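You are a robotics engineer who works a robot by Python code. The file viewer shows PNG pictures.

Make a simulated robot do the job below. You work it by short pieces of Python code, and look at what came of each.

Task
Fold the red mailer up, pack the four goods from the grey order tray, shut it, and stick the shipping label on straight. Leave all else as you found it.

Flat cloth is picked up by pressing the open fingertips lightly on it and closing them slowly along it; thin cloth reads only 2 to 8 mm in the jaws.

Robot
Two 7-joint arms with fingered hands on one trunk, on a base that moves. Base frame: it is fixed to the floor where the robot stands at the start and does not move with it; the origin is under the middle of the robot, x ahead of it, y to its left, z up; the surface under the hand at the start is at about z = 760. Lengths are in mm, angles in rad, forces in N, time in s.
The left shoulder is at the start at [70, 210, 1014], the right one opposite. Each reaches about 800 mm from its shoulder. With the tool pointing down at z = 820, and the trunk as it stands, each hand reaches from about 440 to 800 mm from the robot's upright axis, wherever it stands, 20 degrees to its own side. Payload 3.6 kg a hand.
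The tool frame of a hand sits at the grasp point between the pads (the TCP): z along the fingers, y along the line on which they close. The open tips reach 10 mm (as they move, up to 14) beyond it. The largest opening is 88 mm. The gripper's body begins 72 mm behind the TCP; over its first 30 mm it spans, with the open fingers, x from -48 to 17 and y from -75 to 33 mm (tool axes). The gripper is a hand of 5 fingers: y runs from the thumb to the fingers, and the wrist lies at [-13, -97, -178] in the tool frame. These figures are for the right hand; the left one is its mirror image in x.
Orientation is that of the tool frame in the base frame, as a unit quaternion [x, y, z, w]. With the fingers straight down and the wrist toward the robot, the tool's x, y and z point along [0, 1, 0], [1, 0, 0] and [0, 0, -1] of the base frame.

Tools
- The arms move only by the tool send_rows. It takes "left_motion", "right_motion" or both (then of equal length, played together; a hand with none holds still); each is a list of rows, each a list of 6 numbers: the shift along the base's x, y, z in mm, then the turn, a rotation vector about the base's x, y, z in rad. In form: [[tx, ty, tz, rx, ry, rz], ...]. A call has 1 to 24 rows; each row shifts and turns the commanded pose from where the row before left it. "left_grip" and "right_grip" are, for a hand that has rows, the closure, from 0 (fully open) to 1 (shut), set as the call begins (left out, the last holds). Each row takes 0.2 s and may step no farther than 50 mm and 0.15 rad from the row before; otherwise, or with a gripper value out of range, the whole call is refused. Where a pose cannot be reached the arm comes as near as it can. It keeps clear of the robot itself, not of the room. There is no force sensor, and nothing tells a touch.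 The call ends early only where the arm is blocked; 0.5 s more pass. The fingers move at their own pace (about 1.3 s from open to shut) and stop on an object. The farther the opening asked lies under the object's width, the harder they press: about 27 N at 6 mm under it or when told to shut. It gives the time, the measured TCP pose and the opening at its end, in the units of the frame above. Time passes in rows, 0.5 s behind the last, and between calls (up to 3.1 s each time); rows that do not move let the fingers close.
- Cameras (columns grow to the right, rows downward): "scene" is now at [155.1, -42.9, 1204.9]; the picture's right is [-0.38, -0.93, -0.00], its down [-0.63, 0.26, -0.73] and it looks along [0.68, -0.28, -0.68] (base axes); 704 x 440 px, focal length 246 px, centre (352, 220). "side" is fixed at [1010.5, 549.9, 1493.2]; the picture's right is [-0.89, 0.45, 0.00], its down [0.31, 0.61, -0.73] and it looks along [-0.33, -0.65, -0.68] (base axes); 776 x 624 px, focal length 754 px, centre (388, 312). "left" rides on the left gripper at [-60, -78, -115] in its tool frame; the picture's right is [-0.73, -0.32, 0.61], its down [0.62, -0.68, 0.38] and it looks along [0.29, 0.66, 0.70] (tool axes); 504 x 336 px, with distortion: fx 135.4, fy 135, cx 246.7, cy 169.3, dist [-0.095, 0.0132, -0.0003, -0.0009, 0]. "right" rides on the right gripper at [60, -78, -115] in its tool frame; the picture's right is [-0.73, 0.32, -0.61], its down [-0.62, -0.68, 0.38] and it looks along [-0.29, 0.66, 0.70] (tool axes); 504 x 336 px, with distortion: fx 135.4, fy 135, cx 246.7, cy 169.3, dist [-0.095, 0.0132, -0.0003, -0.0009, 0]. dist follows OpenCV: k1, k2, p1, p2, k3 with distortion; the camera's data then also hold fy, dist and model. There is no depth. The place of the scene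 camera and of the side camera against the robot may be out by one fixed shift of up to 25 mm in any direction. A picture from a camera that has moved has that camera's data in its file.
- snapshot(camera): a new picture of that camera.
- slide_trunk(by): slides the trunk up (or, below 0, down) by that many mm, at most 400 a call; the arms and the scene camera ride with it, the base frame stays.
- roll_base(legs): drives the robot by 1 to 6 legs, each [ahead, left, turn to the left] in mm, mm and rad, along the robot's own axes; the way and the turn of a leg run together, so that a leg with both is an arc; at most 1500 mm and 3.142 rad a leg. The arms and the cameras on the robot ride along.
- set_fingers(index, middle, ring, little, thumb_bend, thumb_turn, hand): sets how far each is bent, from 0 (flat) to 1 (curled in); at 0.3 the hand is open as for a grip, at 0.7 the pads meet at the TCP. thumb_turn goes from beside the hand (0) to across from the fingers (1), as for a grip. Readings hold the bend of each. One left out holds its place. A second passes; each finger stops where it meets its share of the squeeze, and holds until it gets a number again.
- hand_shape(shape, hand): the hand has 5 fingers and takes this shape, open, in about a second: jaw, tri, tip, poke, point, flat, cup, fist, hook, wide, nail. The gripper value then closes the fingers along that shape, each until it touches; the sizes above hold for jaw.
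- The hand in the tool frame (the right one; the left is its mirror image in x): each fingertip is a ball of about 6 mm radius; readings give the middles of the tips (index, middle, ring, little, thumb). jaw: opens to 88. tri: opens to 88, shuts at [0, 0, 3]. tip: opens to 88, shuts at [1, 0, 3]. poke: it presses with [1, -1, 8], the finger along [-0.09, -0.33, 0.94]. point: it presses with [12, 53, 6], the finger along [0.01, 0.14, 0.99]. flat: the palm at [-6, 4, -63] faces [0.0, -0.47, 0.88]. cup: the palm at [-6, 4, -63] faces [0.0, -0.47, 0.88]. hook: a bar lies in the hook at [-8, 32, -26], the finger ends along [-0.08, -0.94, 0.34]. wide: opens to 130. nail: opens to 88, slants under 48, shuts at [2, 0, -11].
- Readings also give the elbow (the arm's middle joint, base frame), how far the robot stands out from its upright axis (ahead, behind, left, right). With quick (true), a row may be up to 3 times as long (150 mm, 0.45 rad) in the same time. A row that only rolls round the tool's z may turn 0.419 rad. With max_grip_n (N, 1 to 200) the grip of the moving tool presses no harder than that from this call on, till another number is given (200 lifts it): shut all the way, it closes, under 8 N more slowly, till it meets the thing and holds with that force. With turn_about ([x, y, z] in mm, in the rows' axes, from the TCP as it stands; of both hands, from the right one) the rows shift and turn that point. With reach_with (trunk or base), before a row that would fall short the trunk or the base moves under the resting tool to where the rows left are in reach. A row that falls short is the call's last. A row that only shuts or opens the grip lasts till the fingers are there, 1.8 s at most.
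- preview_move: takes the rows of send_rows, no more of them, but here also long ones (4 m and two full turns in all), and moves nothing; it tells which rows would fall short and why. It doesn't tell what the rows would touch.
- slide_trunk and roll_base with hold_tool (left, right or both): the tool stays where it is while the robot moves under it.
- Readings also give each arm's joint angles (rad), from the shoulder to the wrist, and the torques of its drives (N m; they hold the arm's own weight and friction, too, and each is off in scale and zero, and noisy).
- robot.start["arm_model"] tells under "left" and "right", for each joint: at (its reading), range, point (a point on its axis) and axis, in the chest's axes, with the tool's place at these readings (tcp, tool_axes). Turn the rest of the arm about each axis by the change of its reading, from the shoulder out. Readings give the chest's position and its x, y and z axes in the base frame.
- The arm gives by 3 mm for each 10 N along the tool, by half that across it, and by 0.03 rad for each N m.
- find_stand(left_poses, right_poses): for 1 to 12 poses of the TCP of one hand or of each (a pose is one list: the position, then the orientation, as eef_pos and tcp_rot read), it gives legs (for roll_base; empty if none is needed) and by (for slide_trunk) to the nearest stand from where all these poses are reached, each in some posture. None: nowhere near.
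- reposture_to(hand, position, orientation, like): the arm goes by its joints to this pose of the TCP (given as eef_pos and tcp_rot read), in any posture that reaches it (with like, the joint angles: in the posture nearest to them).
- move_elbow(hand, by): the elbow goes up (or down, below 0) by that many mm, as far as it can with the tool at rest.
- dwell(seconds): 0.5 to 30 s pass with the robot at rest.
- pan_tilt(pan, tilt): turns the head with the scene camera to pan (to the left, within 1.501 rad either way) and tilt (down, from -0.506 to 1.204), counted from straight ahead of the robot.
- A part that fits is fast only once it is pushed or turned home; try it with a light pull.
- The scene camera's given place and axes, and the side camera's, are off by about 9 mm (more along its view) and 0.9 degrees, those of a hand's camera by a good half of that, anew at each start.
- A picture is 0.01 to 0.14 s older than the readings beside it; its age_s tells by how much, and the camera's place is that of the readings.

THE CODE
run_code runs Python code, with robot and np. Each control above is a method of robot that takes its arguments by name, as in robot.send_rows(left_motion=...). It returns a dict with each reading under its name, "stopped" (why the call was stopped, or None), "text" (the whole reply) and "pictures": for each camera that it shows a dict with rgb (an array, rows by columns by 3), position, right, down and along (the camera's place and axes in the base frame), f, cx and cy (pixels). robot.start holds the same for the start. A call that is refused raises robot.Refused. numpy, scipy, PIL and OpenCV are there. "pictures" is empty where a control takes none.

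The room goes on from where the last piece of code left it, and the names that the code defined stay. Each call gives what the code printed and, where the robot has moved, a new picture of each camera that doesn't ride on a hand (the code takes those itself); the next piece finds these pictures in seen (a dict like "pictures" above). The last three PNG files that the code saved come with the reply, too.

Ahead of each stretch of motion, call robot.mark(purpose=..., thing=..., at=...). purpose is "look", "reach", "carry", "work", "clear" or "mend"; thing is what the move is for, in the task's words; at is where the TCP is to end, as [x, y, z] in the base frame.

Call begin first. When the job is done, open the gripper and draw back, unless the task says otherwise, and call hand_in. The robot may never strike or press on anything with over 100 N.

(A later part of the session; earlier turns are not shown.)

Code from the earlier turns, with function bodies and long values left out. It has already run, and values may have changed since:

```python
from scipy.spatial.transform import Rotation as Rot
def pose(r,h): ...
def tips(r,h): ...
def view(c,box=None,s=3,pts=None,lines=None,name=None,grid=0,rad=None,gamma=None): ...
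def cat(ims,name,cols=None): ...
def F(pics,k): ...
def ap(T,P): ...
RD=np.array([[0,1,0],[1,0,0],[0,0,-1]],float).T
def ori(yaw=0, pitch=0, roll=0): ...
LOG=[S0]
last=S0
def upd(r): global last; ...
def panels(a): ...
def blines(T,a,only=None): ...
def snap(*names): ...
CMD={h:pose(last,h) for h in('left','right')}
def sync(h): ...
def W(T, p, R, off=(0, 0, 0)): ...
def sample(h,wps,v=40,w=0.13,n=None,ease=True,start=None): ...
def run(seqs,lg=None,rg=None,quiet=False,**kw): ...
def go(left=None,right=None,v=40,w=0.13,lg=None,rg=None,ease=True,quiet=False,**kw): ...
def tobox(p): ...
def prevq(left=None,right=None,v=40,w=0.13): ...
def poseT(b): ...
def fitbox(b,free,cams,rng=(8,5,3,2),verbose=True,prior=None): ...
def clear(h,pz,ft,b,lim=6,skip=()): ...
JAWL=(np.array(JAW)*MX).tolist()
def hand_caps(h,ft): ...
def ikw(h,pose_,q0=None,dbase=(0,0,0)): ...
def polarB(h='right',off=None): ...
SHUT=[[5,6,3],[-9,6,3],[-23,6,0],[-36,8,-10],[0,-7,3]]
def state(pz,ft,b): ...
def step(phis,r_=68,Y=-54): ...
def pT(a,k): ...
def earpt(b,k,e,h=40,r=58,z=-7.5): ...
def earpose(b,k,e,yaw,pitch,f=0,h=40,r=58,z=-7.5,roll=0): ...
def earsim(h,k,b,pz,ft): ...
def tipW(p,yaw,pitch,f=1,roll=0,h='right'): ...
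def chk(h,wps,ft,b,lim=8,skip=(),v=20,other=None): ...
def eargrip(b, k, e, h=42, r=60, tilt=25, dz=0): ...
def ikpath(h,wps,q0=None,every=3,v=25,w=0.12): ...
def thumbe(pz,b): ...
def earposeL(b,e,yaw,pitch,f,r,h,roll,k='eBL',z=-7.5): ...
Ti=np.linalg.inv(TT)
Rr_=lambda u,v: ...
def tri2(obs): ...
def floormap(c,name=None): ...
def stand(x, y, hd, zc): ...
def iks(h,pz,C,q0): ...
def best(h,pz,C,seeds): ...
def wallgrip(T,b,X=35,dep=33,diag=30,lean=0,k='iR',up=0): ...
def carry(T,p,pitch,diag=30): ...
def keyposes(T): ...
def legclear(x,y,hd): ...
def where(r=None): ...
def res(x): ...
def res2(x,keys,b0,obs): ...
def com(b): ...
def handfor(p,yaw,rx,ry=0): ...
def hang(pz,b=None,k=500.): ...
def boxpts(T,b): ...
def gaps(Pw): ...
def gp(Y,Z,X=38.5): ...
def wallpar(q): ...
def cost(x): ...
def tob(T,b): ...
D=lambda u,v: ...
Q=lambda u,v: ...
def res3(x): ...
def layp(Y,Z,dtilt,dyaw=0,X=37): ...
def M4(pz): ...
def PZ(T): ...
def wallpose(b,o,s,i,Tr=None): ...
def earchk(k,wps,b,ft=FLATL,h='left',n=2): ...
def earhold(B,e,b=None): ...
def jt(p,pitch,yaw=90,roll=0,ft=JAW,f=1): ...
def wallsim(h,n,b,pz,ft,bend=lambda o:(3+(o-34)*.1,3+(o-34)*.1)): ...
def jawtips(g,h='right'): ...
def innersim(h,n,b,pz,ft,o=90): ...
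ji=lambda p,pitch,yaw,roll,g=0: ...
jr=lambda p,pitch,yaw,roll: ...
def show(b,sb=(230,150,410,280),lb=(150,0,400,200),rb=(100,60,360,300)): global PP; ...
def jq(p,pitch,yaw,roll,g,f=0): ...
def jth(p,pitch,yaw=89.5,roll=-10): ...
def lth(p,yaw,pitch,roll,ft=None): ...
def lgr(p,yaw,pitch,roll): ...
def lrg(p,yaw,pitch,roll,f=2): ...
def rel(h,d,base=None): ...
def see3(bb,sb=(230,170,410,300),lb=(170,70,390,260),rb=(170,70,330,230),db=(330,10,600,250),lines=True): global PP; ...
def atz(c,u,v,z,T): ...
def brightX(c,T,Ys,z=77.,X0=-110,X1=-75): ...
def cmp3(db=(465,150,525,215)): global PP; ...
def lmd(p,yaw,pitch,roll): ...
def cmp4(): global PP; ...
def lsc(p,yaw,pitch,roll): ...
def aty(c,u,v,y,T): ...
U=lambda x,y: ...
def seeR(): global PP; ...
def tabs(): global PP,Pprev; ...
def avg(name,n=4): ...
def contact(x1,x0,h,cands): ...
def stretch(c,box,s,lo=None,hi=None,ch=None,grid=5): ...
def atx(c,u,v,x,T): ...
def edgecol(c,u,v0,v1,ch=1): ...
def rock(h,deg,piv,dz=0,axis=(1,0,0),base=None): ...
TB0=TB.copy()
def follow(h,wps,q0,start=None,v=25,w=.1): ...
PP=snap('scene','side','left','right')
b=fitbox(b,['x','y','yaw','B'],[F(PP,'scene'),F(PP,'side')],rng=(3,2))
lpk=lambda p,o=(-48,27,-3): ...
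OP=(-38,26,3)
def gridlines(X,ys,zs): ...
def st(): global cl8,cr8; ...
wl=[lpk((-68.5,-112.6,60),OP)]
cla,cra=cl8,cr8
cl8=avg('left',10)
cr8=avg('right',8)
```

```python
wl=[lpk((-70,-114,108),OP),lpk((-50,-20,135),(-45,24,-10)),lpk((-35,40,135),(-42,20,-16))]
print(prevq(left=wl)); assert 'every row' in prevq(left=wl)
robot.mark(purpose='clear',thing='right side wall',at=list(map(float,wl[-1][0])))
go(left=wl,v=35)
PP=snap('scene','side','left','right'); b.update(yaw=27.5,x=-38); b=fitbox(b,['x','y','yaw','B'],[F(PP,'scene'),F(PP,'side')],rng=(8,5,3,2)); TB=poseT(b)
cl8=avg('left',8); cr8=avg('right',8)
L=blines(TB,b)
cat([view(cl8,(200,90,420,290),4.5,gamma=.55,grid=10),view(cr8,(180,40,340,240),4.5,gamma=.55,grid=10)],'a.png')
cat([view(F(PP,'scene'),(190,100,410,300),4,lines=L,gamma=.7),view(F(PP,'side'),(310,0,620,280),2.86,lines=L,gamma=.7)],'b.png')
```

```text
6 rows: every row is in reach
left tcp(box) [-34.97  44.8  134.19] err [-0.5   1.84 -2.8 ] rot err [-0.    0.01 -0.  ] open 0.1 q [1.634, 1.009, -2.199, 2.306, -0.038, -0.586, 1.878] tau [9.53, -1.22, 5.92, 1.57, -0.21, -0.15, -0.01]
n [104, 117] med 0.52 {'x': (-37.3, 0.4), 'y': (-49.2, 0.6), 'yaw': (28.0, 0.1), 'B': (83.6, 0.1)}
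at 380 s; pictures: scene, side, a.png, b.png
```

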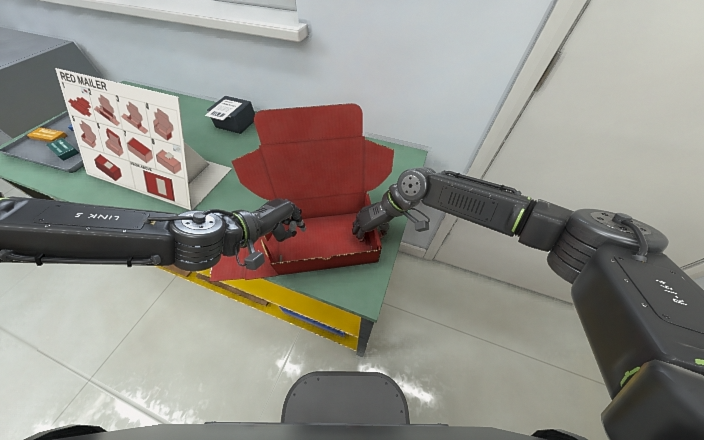

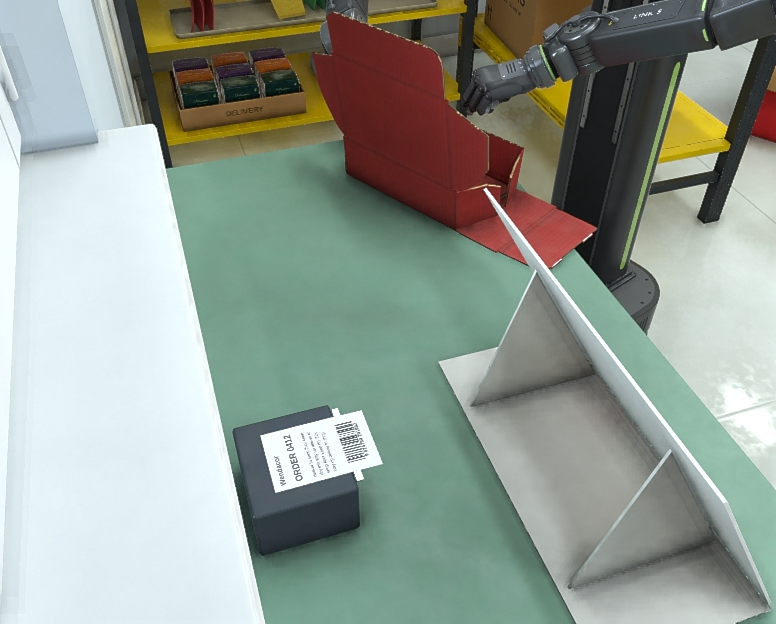

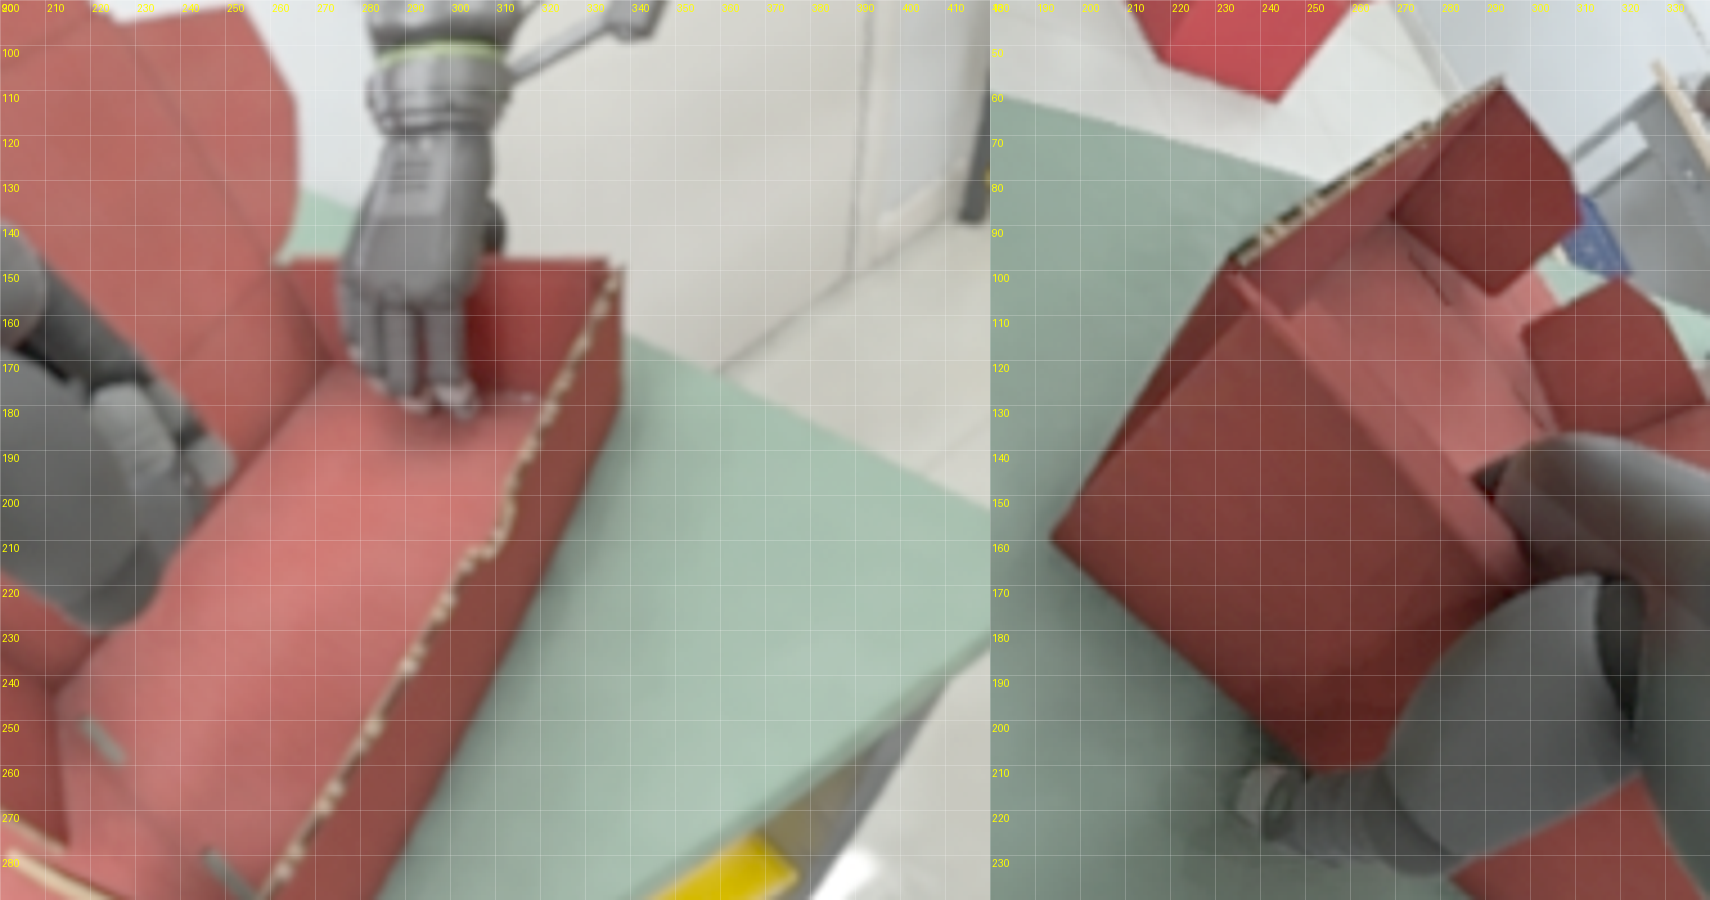

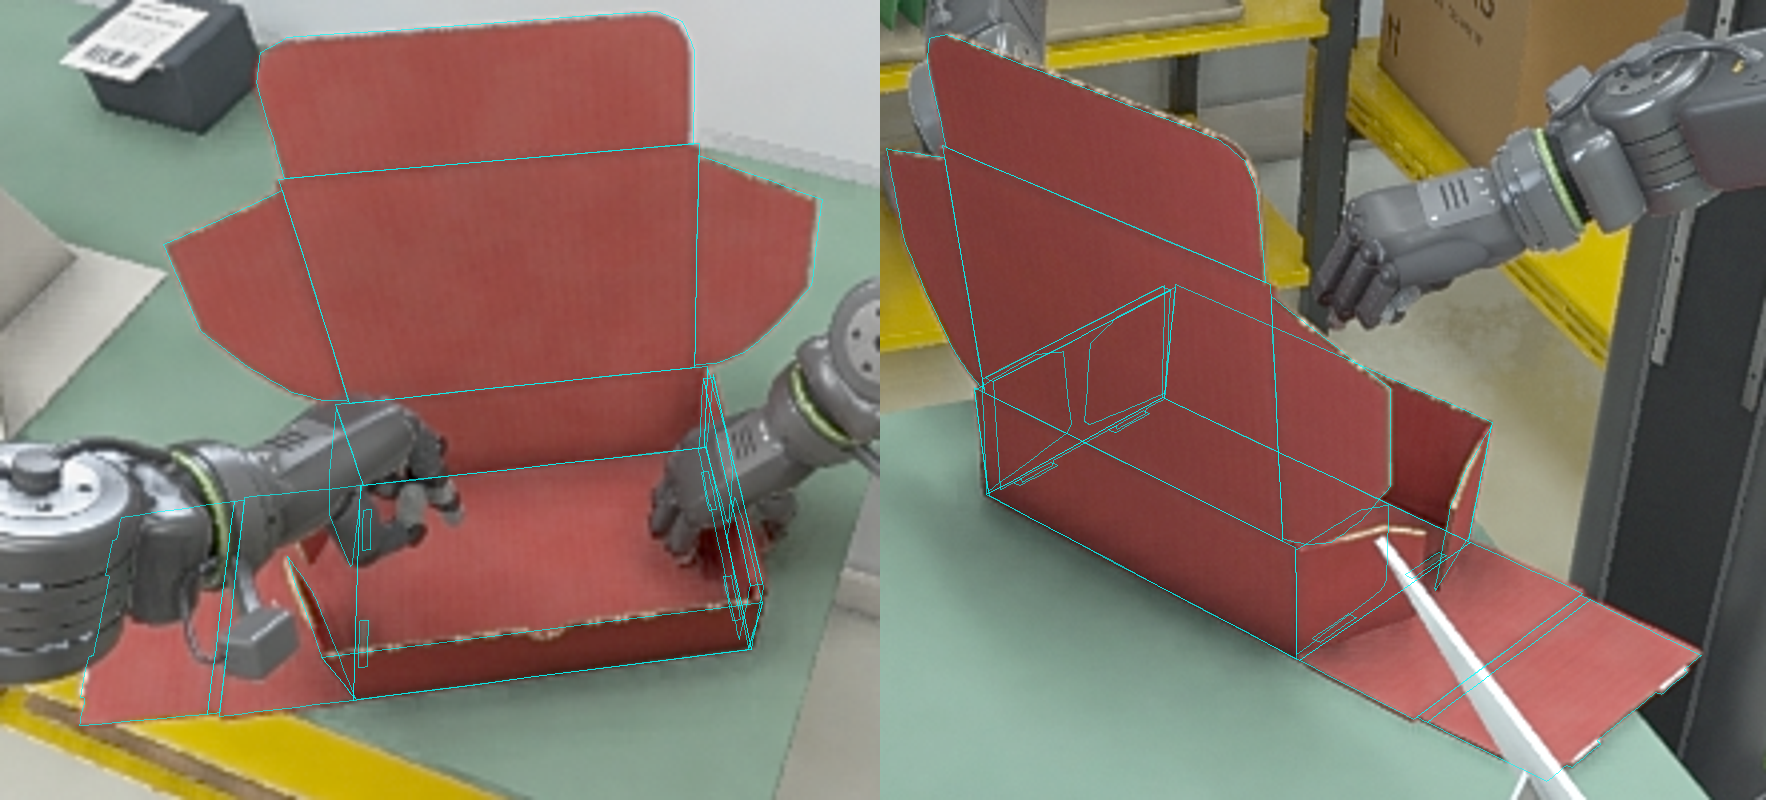

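```python
cs=avg('scene',4); cd=avg('side',4)
def ears(b,vals):
    L=[]
    for v in vals:
        bb=dict(b); bb.update(eFL=v,eBL=v); P=panels(bb)
        for k in('eFL','eBL'): L.append(ap(TB,np.vstack([P[k],P[k][:1]])))
    return L
b.update(F=85)
for v,(u_,v_) in {'eB side':(cd,(501.3,186.5)),'eF side':(cd,(509.5,176.5))}.items(): pass
cat([view(cd,(440,135,540,245),7,gamma=.6,grid=10),view(cd,(440,135,540,245),7,gamma=.6,lines=ears(b,(60,70,80)))],'a.png')
cat([view(cr8,(255,45,345,145),7.5,gamma=.55),view(cr8,(255,45,345,145),7.5,gamma=.55,lines=ears(b,(60,70,80)))],'b.png')
Ti0=np.linalg.inv(TB0)
for r in LOG:
    if 'right_eef_pos' in r and 255<r['clock']<350:
        p,R=pose(r,'right'); Rb=TB0[:3,:3].T@R@RD.T; e=Rot.from_matrix(Rb).as_euler('ZXY',degrees=True)
        print(r['clock'],r['right_shape'],np.round(ap(Ti0,p)),'yaw %.0f pitch %.0f roll %.0f'%(e[0],-e[2],e[1]),r['right_opening'])
```

```text
255.6 jaw [-34. -63.  11.] yaw 32 pitch 1 roll -0 0.0
257.1 jaw [-24. -95. 110.] yaw 40 pitch 4 roll 0 0.0
260.3 jaw [ -29. -336.   72.] yaw 57 pitch 38 roll 15 80.4
265.6 jaw [  -3. -189.  137.] yaw 93 pitch 4 roll -10 80.0
267.0 jaw [  -3. -189.  137.] yaw 93 pitch 4 roll -10 80.5
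271.0 jaw [ -14. -142.  106.] yaw 91 pitch 20 roll -10 78.9
275.1 jaw [ -15. -108.   78.] yaw 91 pitch 27 roll -10 65.4
276.9 jaw [ -15. -112.   78.] yaw 93 pitch 14 roll -9 54.3
279.2 jaw [ -23. -130.   89.] yaw 85 pitch 20 roll -10 88.1
282.2 jaw [ -69. -104.   80.] yaw 26 pitch 22 roll -6 87.9
283.5 fingers [ -69. -104.   80.] yaw 26 pitch 22 roll -6 58.2
284.6 fingers [ -69. -104.   80.] yaw 26 pitch 22 roll -6 86.0
287.9 fingers [ -15. -132.   77.] yaw 92 pitch 26 roll -10 86.2
289.3 jaw [ -16. -108.   82.] yaw 93 pitch 30 roll -10 42.4
290.2 jaw [ -15. -109.   79.] yaw 93 pitch 24 roll -10 39.0
291.2 jaw [ -16. -107.   73.] yaw 93 pitch 17 roll -10 39.0
292.0 jaw [ -15. -106.   66.] yaw 93 pitch 10 roll -10 38.8
293.2 jaw [ -16. -104.   55.] yaw 93 pitch 1 roll -6 40.2
295.3 jaw [ -17. -108.   67.] yaw 93 pitch 12 roll -9 40.5
297.1 jaw [ -16. -109.   67.] yaw 93 pitch 12 roll -9 40.0
297.9 jaw [ -16. -109.   67.] yaw 93 pitch 12 roll -9 40.0
299.4 jaw [ -16. -109.   67.] yaw 93 pitch 12 roll -9 40.0
303.6 jaw [ -16. -108.   67.] yaw 93 pitch 12 roll -9 40.0
305.0 jaw [ -16. -108.   67.] yaw 93 pitch 12 roll -9 40.0
306.5 jaw [ -16. -108.   67.] yaw 93 pitch 12 roll -9 39.9
307.8 jaw [ -16. -108.   67.] yaw 93 pitch 12 roll -9 39.9
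309.1 jaw [ -16. -108.   67.] yaw 93 pitch 12 roll -9 39.9
311.8 jaw [ -16. -108.   67.] yaw 93 pitch 12 roll -9 40.0
313.6 jaw [ -16. -108.   67.] yaw 93 pitch 12 roll -9 40.0
314.8 jaw [ -16. -108.   67.] yaw 93 pitch 12 roll -9 40.0
316.3 jaw [ -16. -108.   67.] yaw 93 pitch 12 roll -9 40.0
317.8 jaw [ -16. -108.   67.] yaw 93 pitch 12 roll -9 39.9
318.7 jaw [ -16. -108.   67.] yaw 93 pitch 12 roll -9 39.9
319.7 jaw [ -16. -108.   67.] yaw 93 pitch 12 roll -9 39.9
320.8 jaw [ -16. -108.   67.] yaw 93 pitch 12 roll -9 39.9
322.1 jaw [ -16. -108.   67.] yaw 93 pitch 12 roll -9 39.9
323.5 jaw [ -14. -109.   57.] yaw 91 pitch 4 roll -7 38.3
324.9 jaw [ -14. -109.   57.] yaw 91 pitch 4 roll -7 38.4
326.6 jaw [ -14. -109.   57.] yaw 91 pitch 4 roll -7 38.8
328.5 jaw [ -14. -109.   57.] yaw 91 pitch 4 roll -7 39.5
329.6 jaw [ -14. -109.   48.] yaw 89 pitch 0 roll -5 38.9
330.4 jaw [ -14. -112.   45.] yaw 89 pitch -0 roll -5 34.2
331.6 jaw [ -14. -116.   43.] yaw 89 pitch 0 roll -5 29.6
332.4 jaw [ -14. -123.   41.] yaw 89 pitch 0 roll -5 27.2
334.5 jaw [ -14. -122.   40.] yaw 89 pitch 0 roll -5 34.0
335.3 jaw [ -14. -127.   38.] yaw 89 pitch -0 roll -5 28.6
337.6 jaw [ -15. -130.   40.] yaw 90 pitch 0 roll -5 12.9
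338.9 jaw [ -14. -132.   35.] yaw 89 pitch 0 roll -5 12.8
339.8 jaw [ -14. -132.   33.] yaw 89 pitch 0 roll -5 12.8
340.5 jaw [ -13. -132.   33.] yaw 90 pitch 0 roll -6 13.3
341.5 jaw [ -14. -132.   34.] yaw 89 pitch 0 roll -5 12.5
342.6 jaw [ -13. -126.   34.] yaw 89 pitch -0 roll -5 21.2
343.8 jaw [ -14. -125.   22.] yaw 89 pitch -0 roll -5 17.4
344.9 jaw [ -13. -125.   16.] yaw 89 pitch -0 roll -5 18.7
346.0 jaw [ -13. -123.   14.] yaw 89 pitch 0 roll -5 18.3
347.4 jaw [ -12. -124.   14.] yaw 89 pitch -0 roll -5 4.5
348.7 jaw [ -13. -124.   13.] yaw 89 pitch 0 roll -5 5.9
349.7 jaw [ -13. -123.   14.] yaw 89 pitch -0 roll -5 23.6
at 380 s; pictures: a.png, b.png
```

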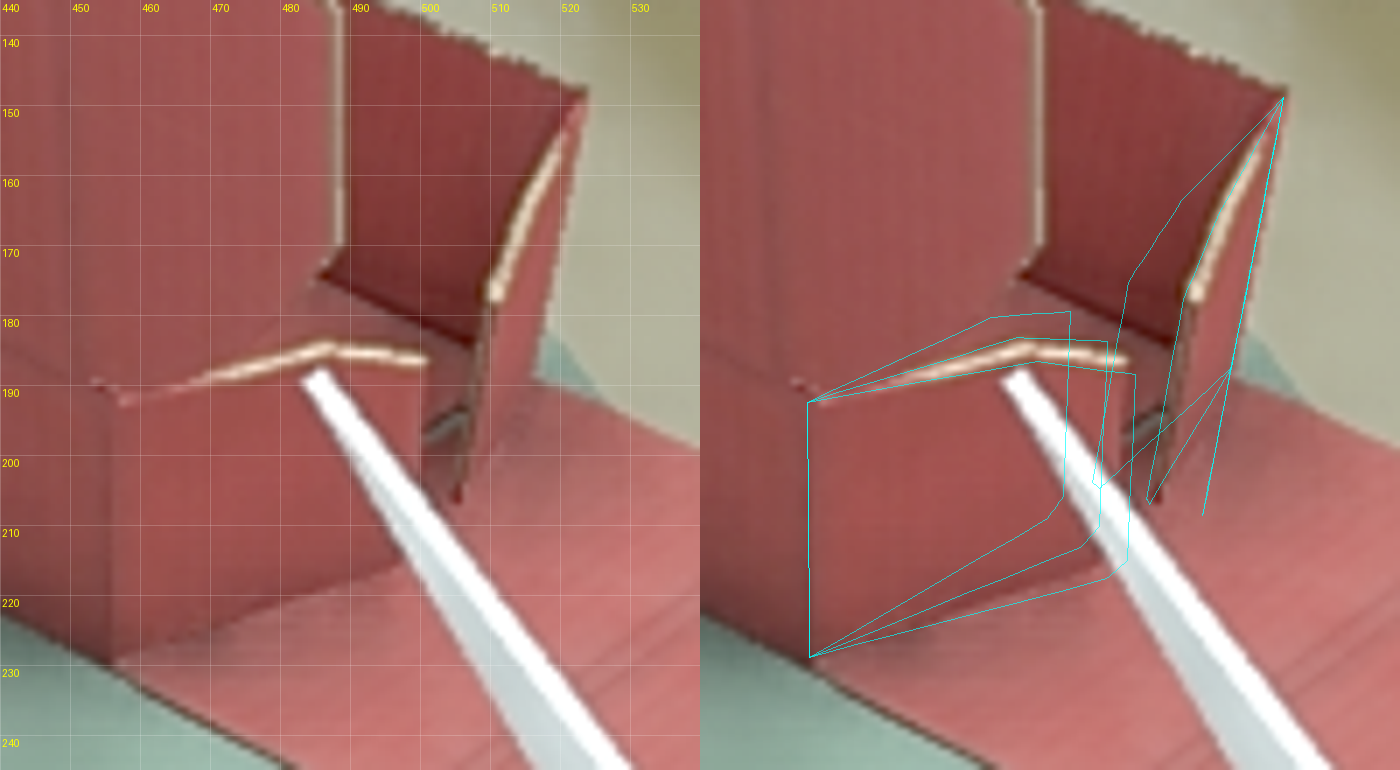

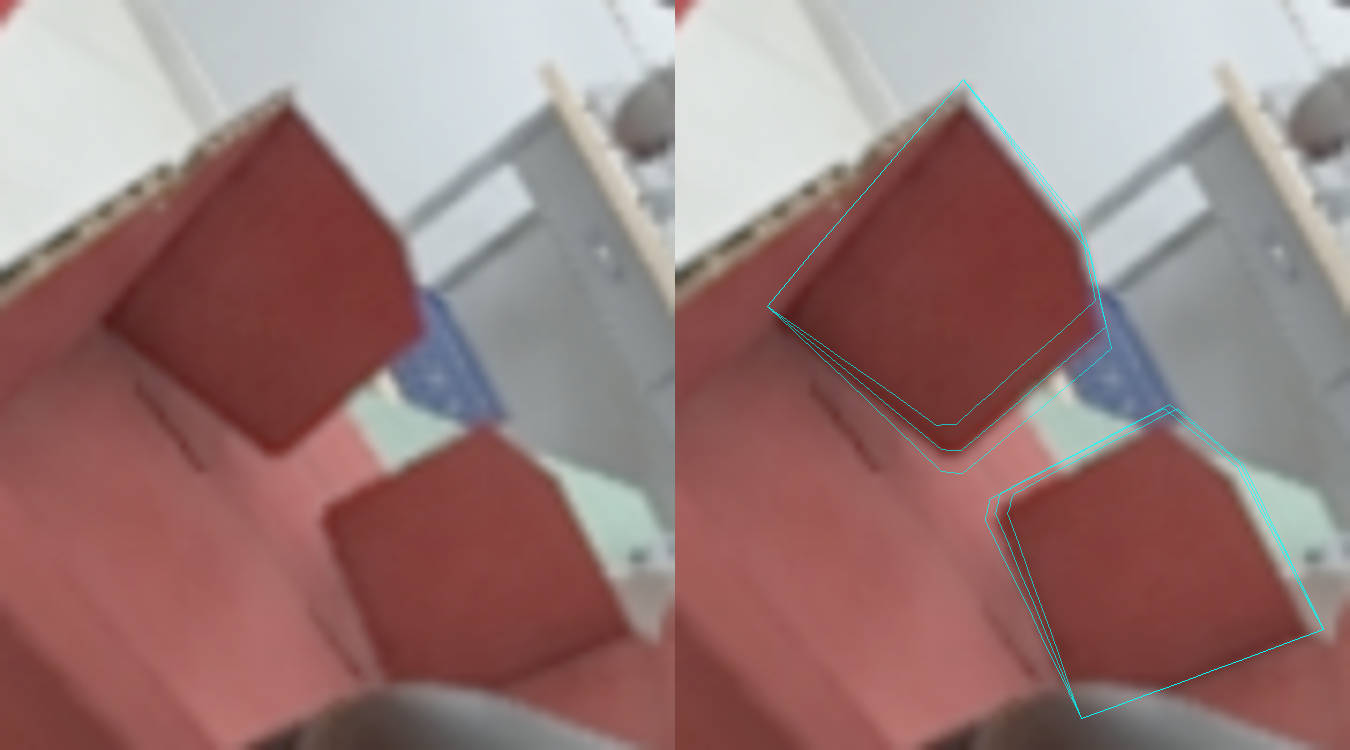

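```python
b.update(eFL=68.5,eBL=65,F=85,oL=1,iL=0,sL=0)
LM=np.array(JAWL[1]); print(JAWL)
lm=lambda p,yaw,pitch,roll=0,ft=None: W(TB,np.array(p,float),ori(yaw,pitch,roll),LM if ft is None else ft)
arc=lambda a,r,x:(x,125+r*np.cos(np.radians(a)),r*np.sin(np.radians(a)))
wa=[lm((-30,150,165),-48,28,-10),lm((-70,300,110),-55,42,0)]
wb=[lm((-80,312,20),-55,52),lm((-78,306,-26),-55,54),lm((-52,268,-26),-55,54)]
wc=[lm((-50,266,0),-56,52),lm(arc(17,140,-46),-60,47,1),lm(arc(34,137,-40),-66,40,3)]
wd=[lm(arc(52,135,-30),-74,30,6),lm(arc(70,133,-18),-84,17,9),lm(arc(86,131,-8),-90,8,10)]
q=ikpath('left',wa+wb+wc+wd,every=4)
for pz in sample('left',wa+wb,30,.13,ease=False): print(np.round(tobox(pz[0])),clear('left',pz,JAWL,b,lim=12))
for pz in wc+wd: print(np.round(tobox(pz[0])),wallsim('left','L',b,pz,JAWL,bend=lambda o:(o*.09,o*.09)),clear('left',pz,JAWL,b,lim=12,skip=('oL','sL','iL')))
ra=[rel('right',(0,3,50)),W(TB,(-14,-116,115),ori(84,3,-3))]
rb=[W(TB,(-20,-60,115),ori(58,3,0)),W(TB,(-22,-32,60),ori(38,1,0)),W(TB,(-22,-30,16),ori(34,0,0))]
ikpath('right',ra+rb,every=4)
for pz in sample('right',rb,25,.13,start=ra[-1],ease=False): print(np.round(tobox(pz[0])),clear('right',pz,SHUT,b,lim=12))
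```

```text
[[-5.0, 49.0, 2.0], [9.0, 50.0, 3.0], [23.0, 50.0, 0.0], [36.0, 48.0, -16.0], [-0.0, -50.0, 1.0]]
0 [-48.  67. 139.] ep  0 mg 0.18 [ 0.91  1.18 -1.39  2.33  0.33 -0.56  1.21] elb [-235.  473.  316.]
4 [-67. 162. 145.] ep  0 mg 0.17 [ 0.27  1.55 -0.85  2.34  0.07 -0.11  1.3 ] elb [-318.  519.  377.]
6 [-76. 206. 132.] ep  4 mg 0.00 [-0.66  2.03 -0.31  2.28 -1.58 -0.65  3.  ] elb [-248.  481.  483.]
7 [-80. 228. 123.] ep 13 mg 0.00 [-0.92  2.32 -0.35  2.22 -1.53 -1.09  3.  ] elb [-179.  422.  500.]
8 [-85. 250. 113.] ep 13 mg 0.00 [-0.89  2.17 -0.38  2.15 -1.68 -1.05  3.  ] elb [-207.  455.  482.]
9 [-89. 272. 103.] ep  7 mg 0.00 [-1.1   2.39 -0.47  2.08 -1.6  -1.41  3.  ] elb [-156.  408.  474.]
10 [-93. 294.  94.] ep  8 mg 0.00 [-1.11  2.29 -0.47  2.   -1.7  -1.41  3.  ] elb [-172.  430.  460.]
11 [-98. 315.  84.] ep 10 mg 0.00 [-1.13  2.19 -0.45  1.92 -1.78 -1.41  3.  ] elb [-190.  450.  446.]
12 [-101.  328.   68.] ep 14 mg 0.00 [-1.15  2.11 -0.42  1.86 -1.85 -1.41  3.  ] elb [-206.  466.  434.]
13 [-102.  330.   43.] ep 24 mg 0.00 [-1.15  1.94 -0.32  1.83 -1.96 -1.3   3.  ] elb [-242.  490.  416.]
14 [-104.  331.   19.] ep 39 mg 0.00 [-1.15  1.85 -0.28  1.81 -2.02 -1.25  3.  ] elb [-264.  501.  405.]
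15 [-106.  333.   -5.] ep 61 mg 0.00 [-1.15  1.89 -0.33  1.75 -1.98 -1.32  3.  ] elb [-256.  498.  409.]
16 [-106.  332.  -29.] ep 30 mg 0.00 [ 1.06  1.18 -2.57  1.48 -1.99 -1.41  3.  ] elb [-247.  479.  314.]
17 [-104.  329.  -53.] ep 28 mg 0.00 [ 0.89  1.14 -2.43  1.39 -2.   -1.41  3.  ] elb [-252.  474.  291.]
18 [-97. 317. -65.] ep 28 mg 0.00 [ 0.84  1.1  -2.39  1.35 -1.97 -1.41  3.  ] elb [-247.  465.  278.]
19 [-83. 297. -65.] ep 25 mg 0.00 [ 0.89  1.04 -2.44  1.35 -1.92 -1.41  3.  ] elb [-233.  455.  275.]
20 [-77. 289. -50.] ep 21 mg 0.00 [ 1.01  1.03 -2.56  1.4  -1.89 -1.41  3.  ] elb [-220.  452.  288.]
21 [-75. 288. -26.] ep 19 mg 0.00 [ 1.07  1.09 -2.57  1.46 -1.95 -1.37  3.  ] elb [-226.  463.  304.]
22 [-72. 287.  -2.] ep 22 mg 0.00 [ 1.18  1.18 -2.57  1.57 -2.03 -1.23  3.  ] elb [-237.  478.  327.]
23 [-68. 281.  21.] ep 27 mg 0.00 [ 1.29  1.26 -2.57  1.68 -2.11 -1.07  3.  ] elb [-250.  490.  345.]
24 [-64. 273.  43.] ep 35 mg 0.00 [ 1.4   1.32 -2.57  1.78 -2.17 -0.9   3.  ] elb [-262.  498.  360.]
25 [-57. 262.  63.] ep 43 mg 0.00 [ 1.51  1.36 -2.57  1.89 -2.21 -0.69  3.  ] elb [-268.  502.  370.]
26 [-49. 250.  82.] ep 51 mg 0.00 [ 1.64  1.37 -2.57  1.99 -2.22 -0.46  3.  ] elb [-268.  503.  380.]
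27 [-41. 237.  95.] ep 55 mg 0.00 [ 1.74  1.34 -2.57  2.06 -2.2  -0.25  3.  ] elb [-259.  499.  390.]
28 [-33. 223. 107.] ep 57 mg 0.00 [ 1.85  1.29 -2.57  2.13 -2.15 -0.06  3.  ] elb [-244.  492.  403.]
30 [-16. 184. 125.] ep  0 mg 0.56 [ 1.04  1.3  -1.33  1.95 -1.19  0.77  1.99] elb [-249.  490.  350.]
[-49.  72. 139.] 
[-54. 100. 141.] 
[-60. 129. 143.] 
[-66. 157. 145.] 
[-72. 185. 142.] 
[-77. 211. 130.] 
[-82. 237. 119.] 
[-87. 263. 107.] 
[-92. 289.  96.] 
[-98. 315.  84.] 
[-101.  328.   63.] 
[-103.  330.   34.] 
[-105.  332.    5.] 
[-106.  333.  -24.] 
[-104.  329.  -53.] 
[-94. 313. -65.] 
[-78. 289. -65.] iL:middle -1
[-76. 288. -38.] (np.float64(10.0), 'iL', 'middle', [-67.0, 291.0, -8.0]) 
[-71. 286.   6.] (np.float64(23.0), 'iL', 'index', [-76.0, 288.0, -8.0]) 
[-63. 272.  46.] (np.float64(37.0), 'iL', 'index', [-68.0, 290.0, -8.0]) 
[-49. 249.  83.] (np.float64(52.0), 'iL', 'middle', [-38.0, 290.0, -8.0]) 
[-30. 218. 112.] (np.float64(68.0), 'iL', 'middle', [-18.0, 258.0, -6.0]) 
[-16. 184. 125.] (np.float64(83.0), 'iL', 'middle', [-8.0, 256.0, -6.0]) 
0 [ -14. -116.   43.] ep  0 mg 0.41 [ 1.11  0.61 -1.46  1.51  1.68 -1.   -1.03] elb [-232. -382.  285.]
4 [ -15. -103.  115.] ep  0 mg 0.48 [ 1.16  0.71 -1.37  1.73  1.63 -0.93 -0.66] elb [-246. -407.  305.]
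8 [-21. -51.  98.] ep  0 mg 0.54 [ 1.12  0.62 -1.43  1.88  1.04 -0.88  0.23] elb [-235. -386.  288.]
12 [-22. -30.  16.] ep  0 mg 0.46 [ 0.94  0.49 -1.47  1.78  0.59 -0.95  0.68] elb [-239. -347.  234.]
[ -16. -100.  115.] 
[-17. -84. 115.] 
[-19. -68. 115.] 
[-20. -55. 105.] 
[-21. -45.  85.] 
[-22. -34.  65.] 
[-22. -31.  41.] 
[-22. -30.  16.] base:thumb 5 | bench:thumb 6
at 380 s; pictures: none, as the robot has not moved
```

```python
for r in LOG:
    if 'right_eef_pos' in r and r['clock'] in (260.3,265.6,271.0,275.1): print(r['clock'],r['right_joint angles'])
print([ (j['range']) for j in robot.start['arm_model']['left']['joints']] if 'joints' in robot.start['arm_model']['left'] else robot.start['arm_model']['left'].keys())
print(prevq(left=wa+wb)); print(prevq(left=wa+wb+wc+wd))
for q0 in ([0.2,1.0,-0.8,1.7,0.5,0.5,0.8],[0.5,1.2,-1.2,1.7,-0.5,0.5,1.8],[-.2,.8,-.3,1.7,.8,.5,0.]):
    for x in (wa[-1],wb[-1],wc[-1],wd[0],wd[-1]):
        q,ep,er,mg,pts=ikw('left',x,np.array(q0)); print(f'ep{ep:3.0f} mg{mg:5.2f}',q,np.round(tobox(pts[3])))
    print()
```

```text
260.3 [0.541, 1.096, -0.688, 1.405, 2.553, -1.049, -1.337]
265.6 [1.264, 0.84, -1.182, 1.665, 1.918, -1.239, -1.119]
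271.0 [1.051, 0.817, -1.096, 1.67, 2.072, -1.073, -1.271]
275.1 [0.956, 0.75, -1.1, 1.628, 2.121, -0.993, -1.377]
dict_keys(['at', 'range', 'point', 'axis', 'slides', 'tcp', 'tool_axes'])
14 rows: every row is in reach
22 rows: every row is in reach
ep  0 mg 0.45 [-0.02  1.68 -1.07  1.8   0.73  0.96  0.28] [-329.  522.  406.]
ep  0 mg 0.24 [-0.11  0.92 -0.67  1.1   0.15  1.18  0.53] [-353.  451.  199.]
ep  0 mg 0.61 [ 0.09  1.43 -0.92  1.68  0.24  0.8   0.6 ] [-321.  513.  334.]
ep  0 mg 0.68 [ 0.37  1.49 -1.02  1.83 -0.16  0.64  0.99] [-312.  515.  359.]
ep  0 mg 0.56 [ 1.08  1.3  -1.37  1.95 -1.17  0.76  1.98] [-248.  490.  353.]

ep  0 mg 0.45 [-0.01  1.68 -1.08  1.8   0.73  0.96  0.28] [-330.  522.  406.]
ep  0 mg 0.24 [-0.15  0.89 -0.57  1.1   0.06  1.17  0.58] [-361.  446.  193.]
ep  0 mg 0.62 [-0.03  1.41 -0.77  1.68  0.2   0.79  0.64] [-326.  513.  329.]
ep  0 mg 0.68 [ 0.24  1.48 -0.88  1.83 -0.19  0.64  1.02] [-314.  515.  356.]
ep  0 mg 0.56 [ 1.02  1.3  -1.3   1.95 -1.19  0.78  1.99] [-250.  490.  348.]

ep  0 mg 0.45 [-0.06  1.68 -1.04  1.8   0.74  0.97  0.28] [-328.  522.  407.]
ep  0 mg 0.24 [-0.11  0.92 -0.67  1.1   0.15  1.17  0.53] [-354.  451.  199.]
ep  0 mg 0.62 [-0.    1.42 -0.81  1.68  0.21  0.8   0.63] [-325.  513.  331.]
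ep  0 mg 0.68 [ 0.18  1.48 -0.81  1.83 -0.2   0.65  1.03] [-316.  516.  354.]
ep  0 mg 0.56 [ 1.03  1.3  -1.31  1.95 -1.19  0.77  1.99] [-250.  490.  349.]
at 380 s; pictures: scene, side
```

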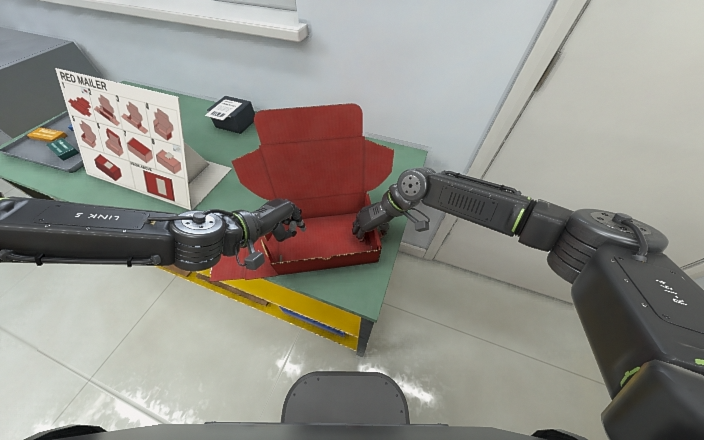

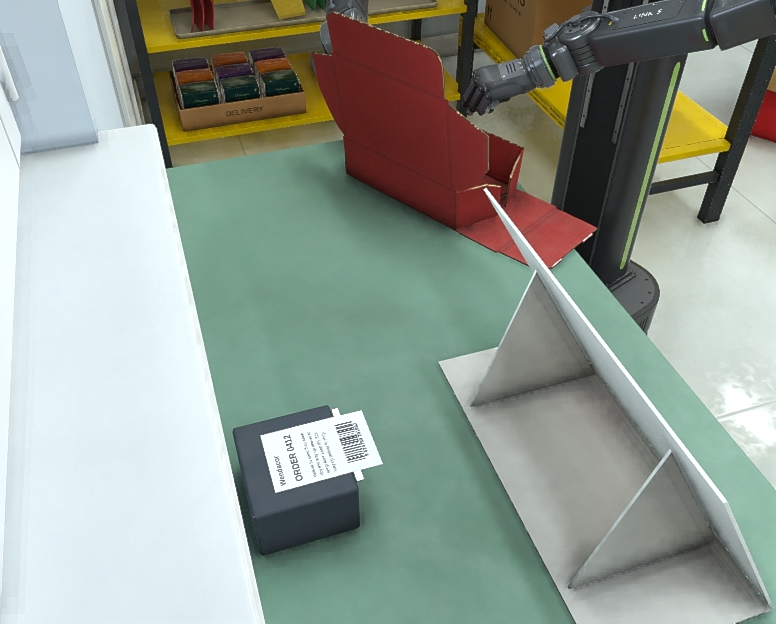

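```python
robot.mark(purpose='reach',thing='left side flap of the red mailer; right hand to pin its floor',at=list(map(float,wb[1][0])))
upd(robot.hand_shape(shape='jaw',hand='left'))
go(left=wa,right=ra,lg=0.0,v=32)
rb=[W(TB,(-20,-60,115),ori(58,3,0)),W(TB,(-22,-32,60),ori(38,1,0)),W(TB,(-22,-30,18),ori(34,0,0))]
pv=prevq(left=wb[:2],right=rb,v=30); print(pv); assert 'every row' in pv
go(left=wb[:2],right=rb,rg=1.0,v=28,max_grip_n=25)
PP=snap('scene','side','left','right'); tp=tips(last,'left'); print(np.round(tobox(tp),1)); print(np.round(ap(Ti,tp),1))
b2=fitbox(b,['x','y','yaw','B'],[F(PP,'scene'),F(PP,'side')],rng=(8,5,3,2))
L=blines(TB,b)
cat([view(F(PP,'left'),(120,40,420,280),3,gamma=.6,lines=L,pts=tp,rad=6),view(F(PP,'side'),(420,120,700,330),3.4,lines=L,gamma=.7,pts=tp,rad=6)],'a.png')
```

```text
left tcp(box) [-103.32  327.45   76.09] err [-3.48  0.53 -2.68] rot err [0.   0.   0.01] open 87.2 q [1.676, 1.759, -2.58, 1.805, 0.405, 0.834, 0.518] tau [1.48, -2.17, 5.22, 1.19, 0.46, 0.62, -0.09]
right tcp(box) [ -12.38 -120.79  111.59] err [ 1.62 -4.79 -3.41] rot err [-0.01 -0.01 -0.  ] open 34.6 q [1.173, 0.721, -1.382, 1.672, 1.724, -0.976, -0.853] tau [12.2, 2.25, 5.61, 0.89, 0.34, 0.38, 0.04]
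9 rows: every row is in reach
left tcp(box) [-106.99  327.26  -68.71] err [-3.37  0.36 -4.02] rot err [0. 0. 0.] open 87.2 q [0.257, 1.073, -1.501, 1.012, 0.695, 1.412, 0.271] tau [3.56, 10.7, 3.21, 0.24, 0.35, 0.56, -0.09]
right tcp(box) [-19.82 -34.82  14.69] err [ 2.18 -4.82 -3.31] rot err [-0.01  0.   -0.  ] open 0.0 q [0.979, 0.494, -1.518, 1.773, 0.602, -0.93, 0.721] tau [10.46, 1.2, 4.65, 1.99, -0.34, 0.46, 0.11]
[[ -93.   298.5  -30.9]
 [ -81.2  305.9  -29.9]
 [ -71.   316.6  -28.3]
 [ -68.7  336.3  -24.1]
 [-123.4  350.4 -108.8]]
[[-259.6  170.8  -30.9]
 [-252.6  182.8  -29.9]
 [-248.7  197.   -28.3]
 [-255.9  215.5  -24.1]
 [-310.8  202.2 -108.8]]
n [141, 121] med 0.48 {'x': (-37.9, 0.4), 'y': (-49.7, 0.5), 'yaw': (28.1, 0.1), 'B': (83.4, 0.1)}
at 386 s; pictures: scene, side, a.png
```

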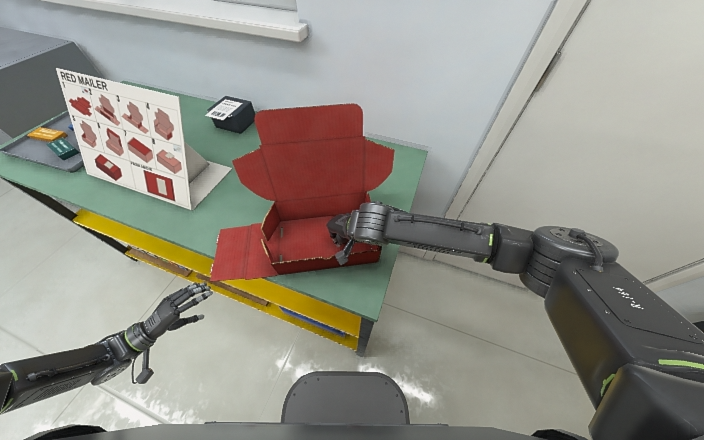

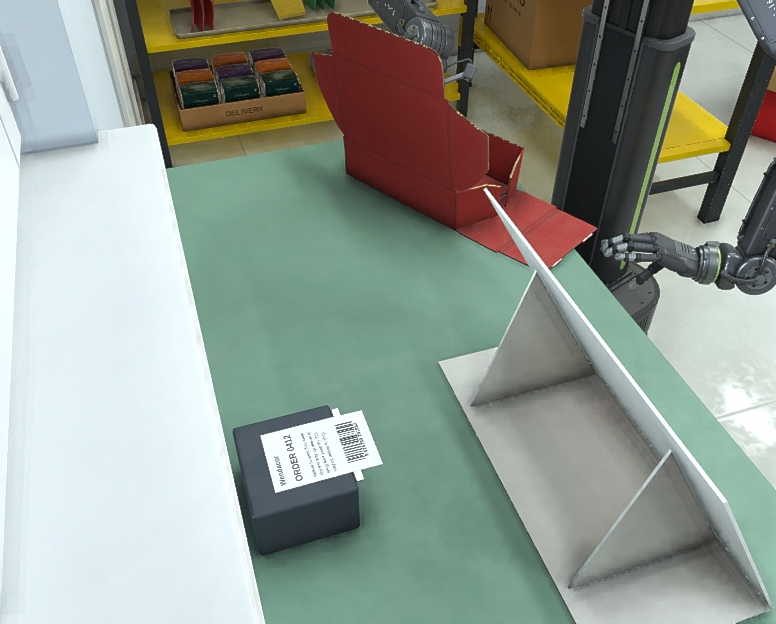

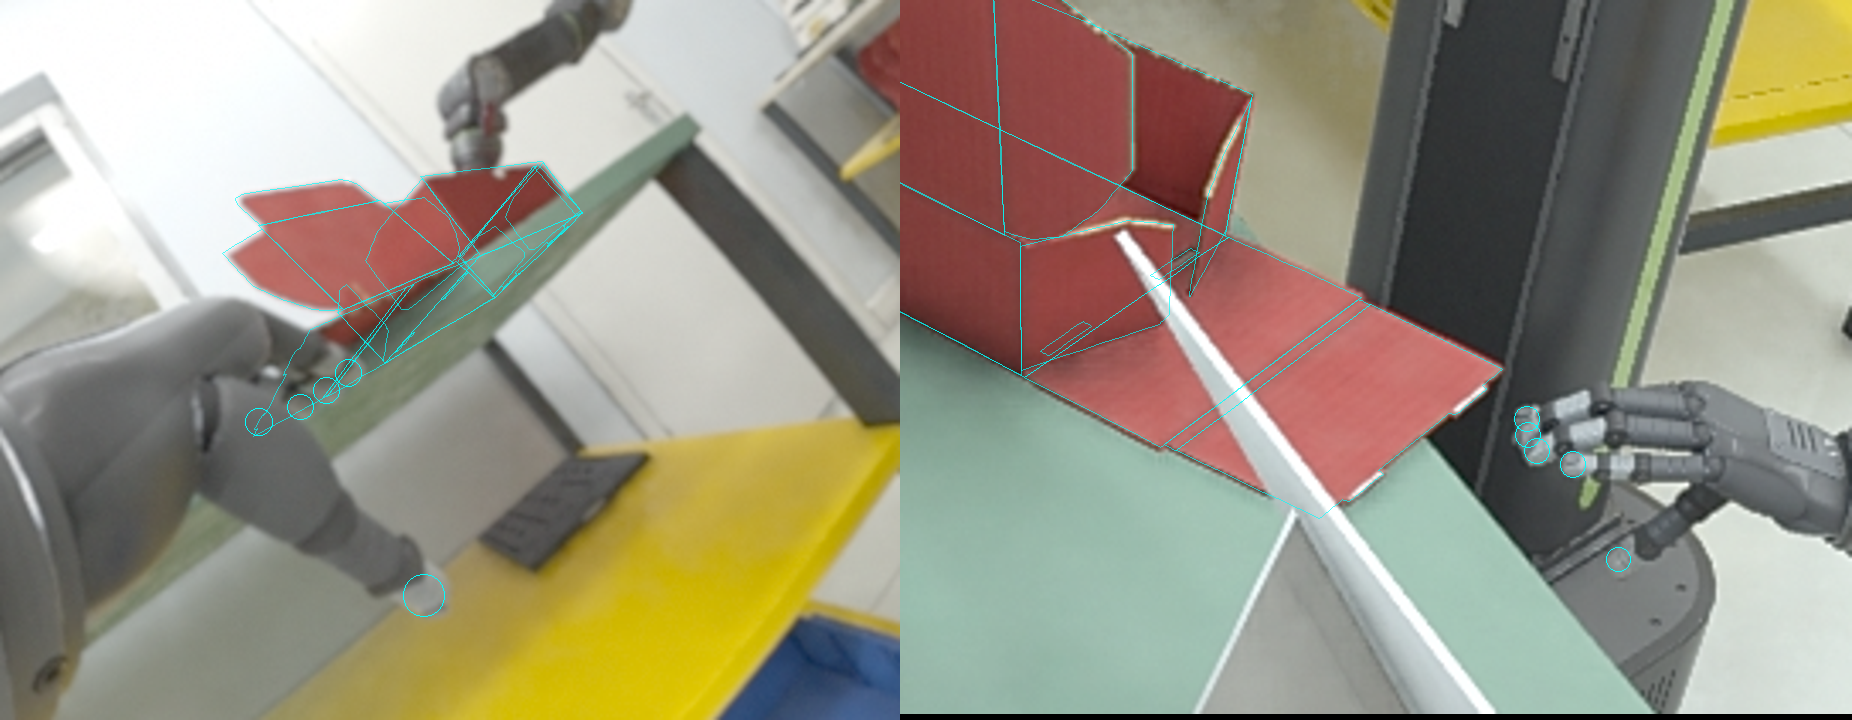

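```python
CMD['left']=rel('left',(-3.4,.4,-3.3)); CMD['right']=rel('right',(1.9,-4.8,-3.4))
pin=W(TB,(-20,-34.8,3.5),ori(34,0,0))
wc=[lm((-50,266,2),-56,52),lm(arc(17,142,-46),-60,47,1),lm(arc(36,137,-40),-66,40,3)]
pv=prevq(left=wb[2:]+wc,v=20); print(pv); assert 'every row' in pv
robot.mark(purpose='work',thing='left side wall of the red mailer (fold it up)',at=list(map(float,wc[-1][0])))
S=sample('left',wb[2:]+wc,16,.1); n=len(S)
SR=sample('right',[pin],n=3,ease=False); SR=SR+[SR[-1]]*(n-3)
run({'left':S,'right':SR})
PP=snap('scene','side','left','right'); tp=tips(last,'left')
b2=dict(b,oL=36,sL=3,iL=3); b2=fitbox(b2,['x','y','yaw','B','oL','sL'],[F(PP,'scene'),F(PP,'side')],rng=(10,5,3,2))
L=blines(poseT(b2),b2)
cat([view(F(PP,'scene'),(190,160,400,310),4.5,gamma=.6,lines=L,pts=tp,rad=6),view(F(PP,'side'),(420,100,660,290),3.55,lines=L,gamma=.7,pts=tp,rad=6)],'a.png')
view(F(PP,'right'),None,2.5,gamma=.6,name='b.png')
```

```text
10 rows: every row is in reach
left tcp(box) [-62.12 271.37  49.09] err [ 1.02  1.8  -1.16] rot err [0.   0.01 0.01] open 86.8 q [0.506, 1.457, -1.377, 1.698, 0.347, 0.791, 0.534] tau [5.81, 8.83, 6.08, 2.03, 0.72, 1.07, -0.02]
right tcp(box) [-20.73 -32.27  11.39] err [-0.73  2.53  7.89] rot err [ 0. -0. -0.] open 0.0 q [0.969, 0.489, -1.517, 1.759, 0.59, -0.92, 0.719] tau [3.59, 3.09, -2.03, 0.27, 1.02, -0.74, 0.03]
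n [133, 122] med 0.49 {'x': (-37.6, 0.5), 'y': (-49.5, 0.7), 'yaw': (28.0, 0.1), 'B': (83.4, 0.2), 'oL': (15.4, 0.6), 'sL': (48.4, 1.1)}
at 389 s; pictures: scene, side, a.png, b.png
```

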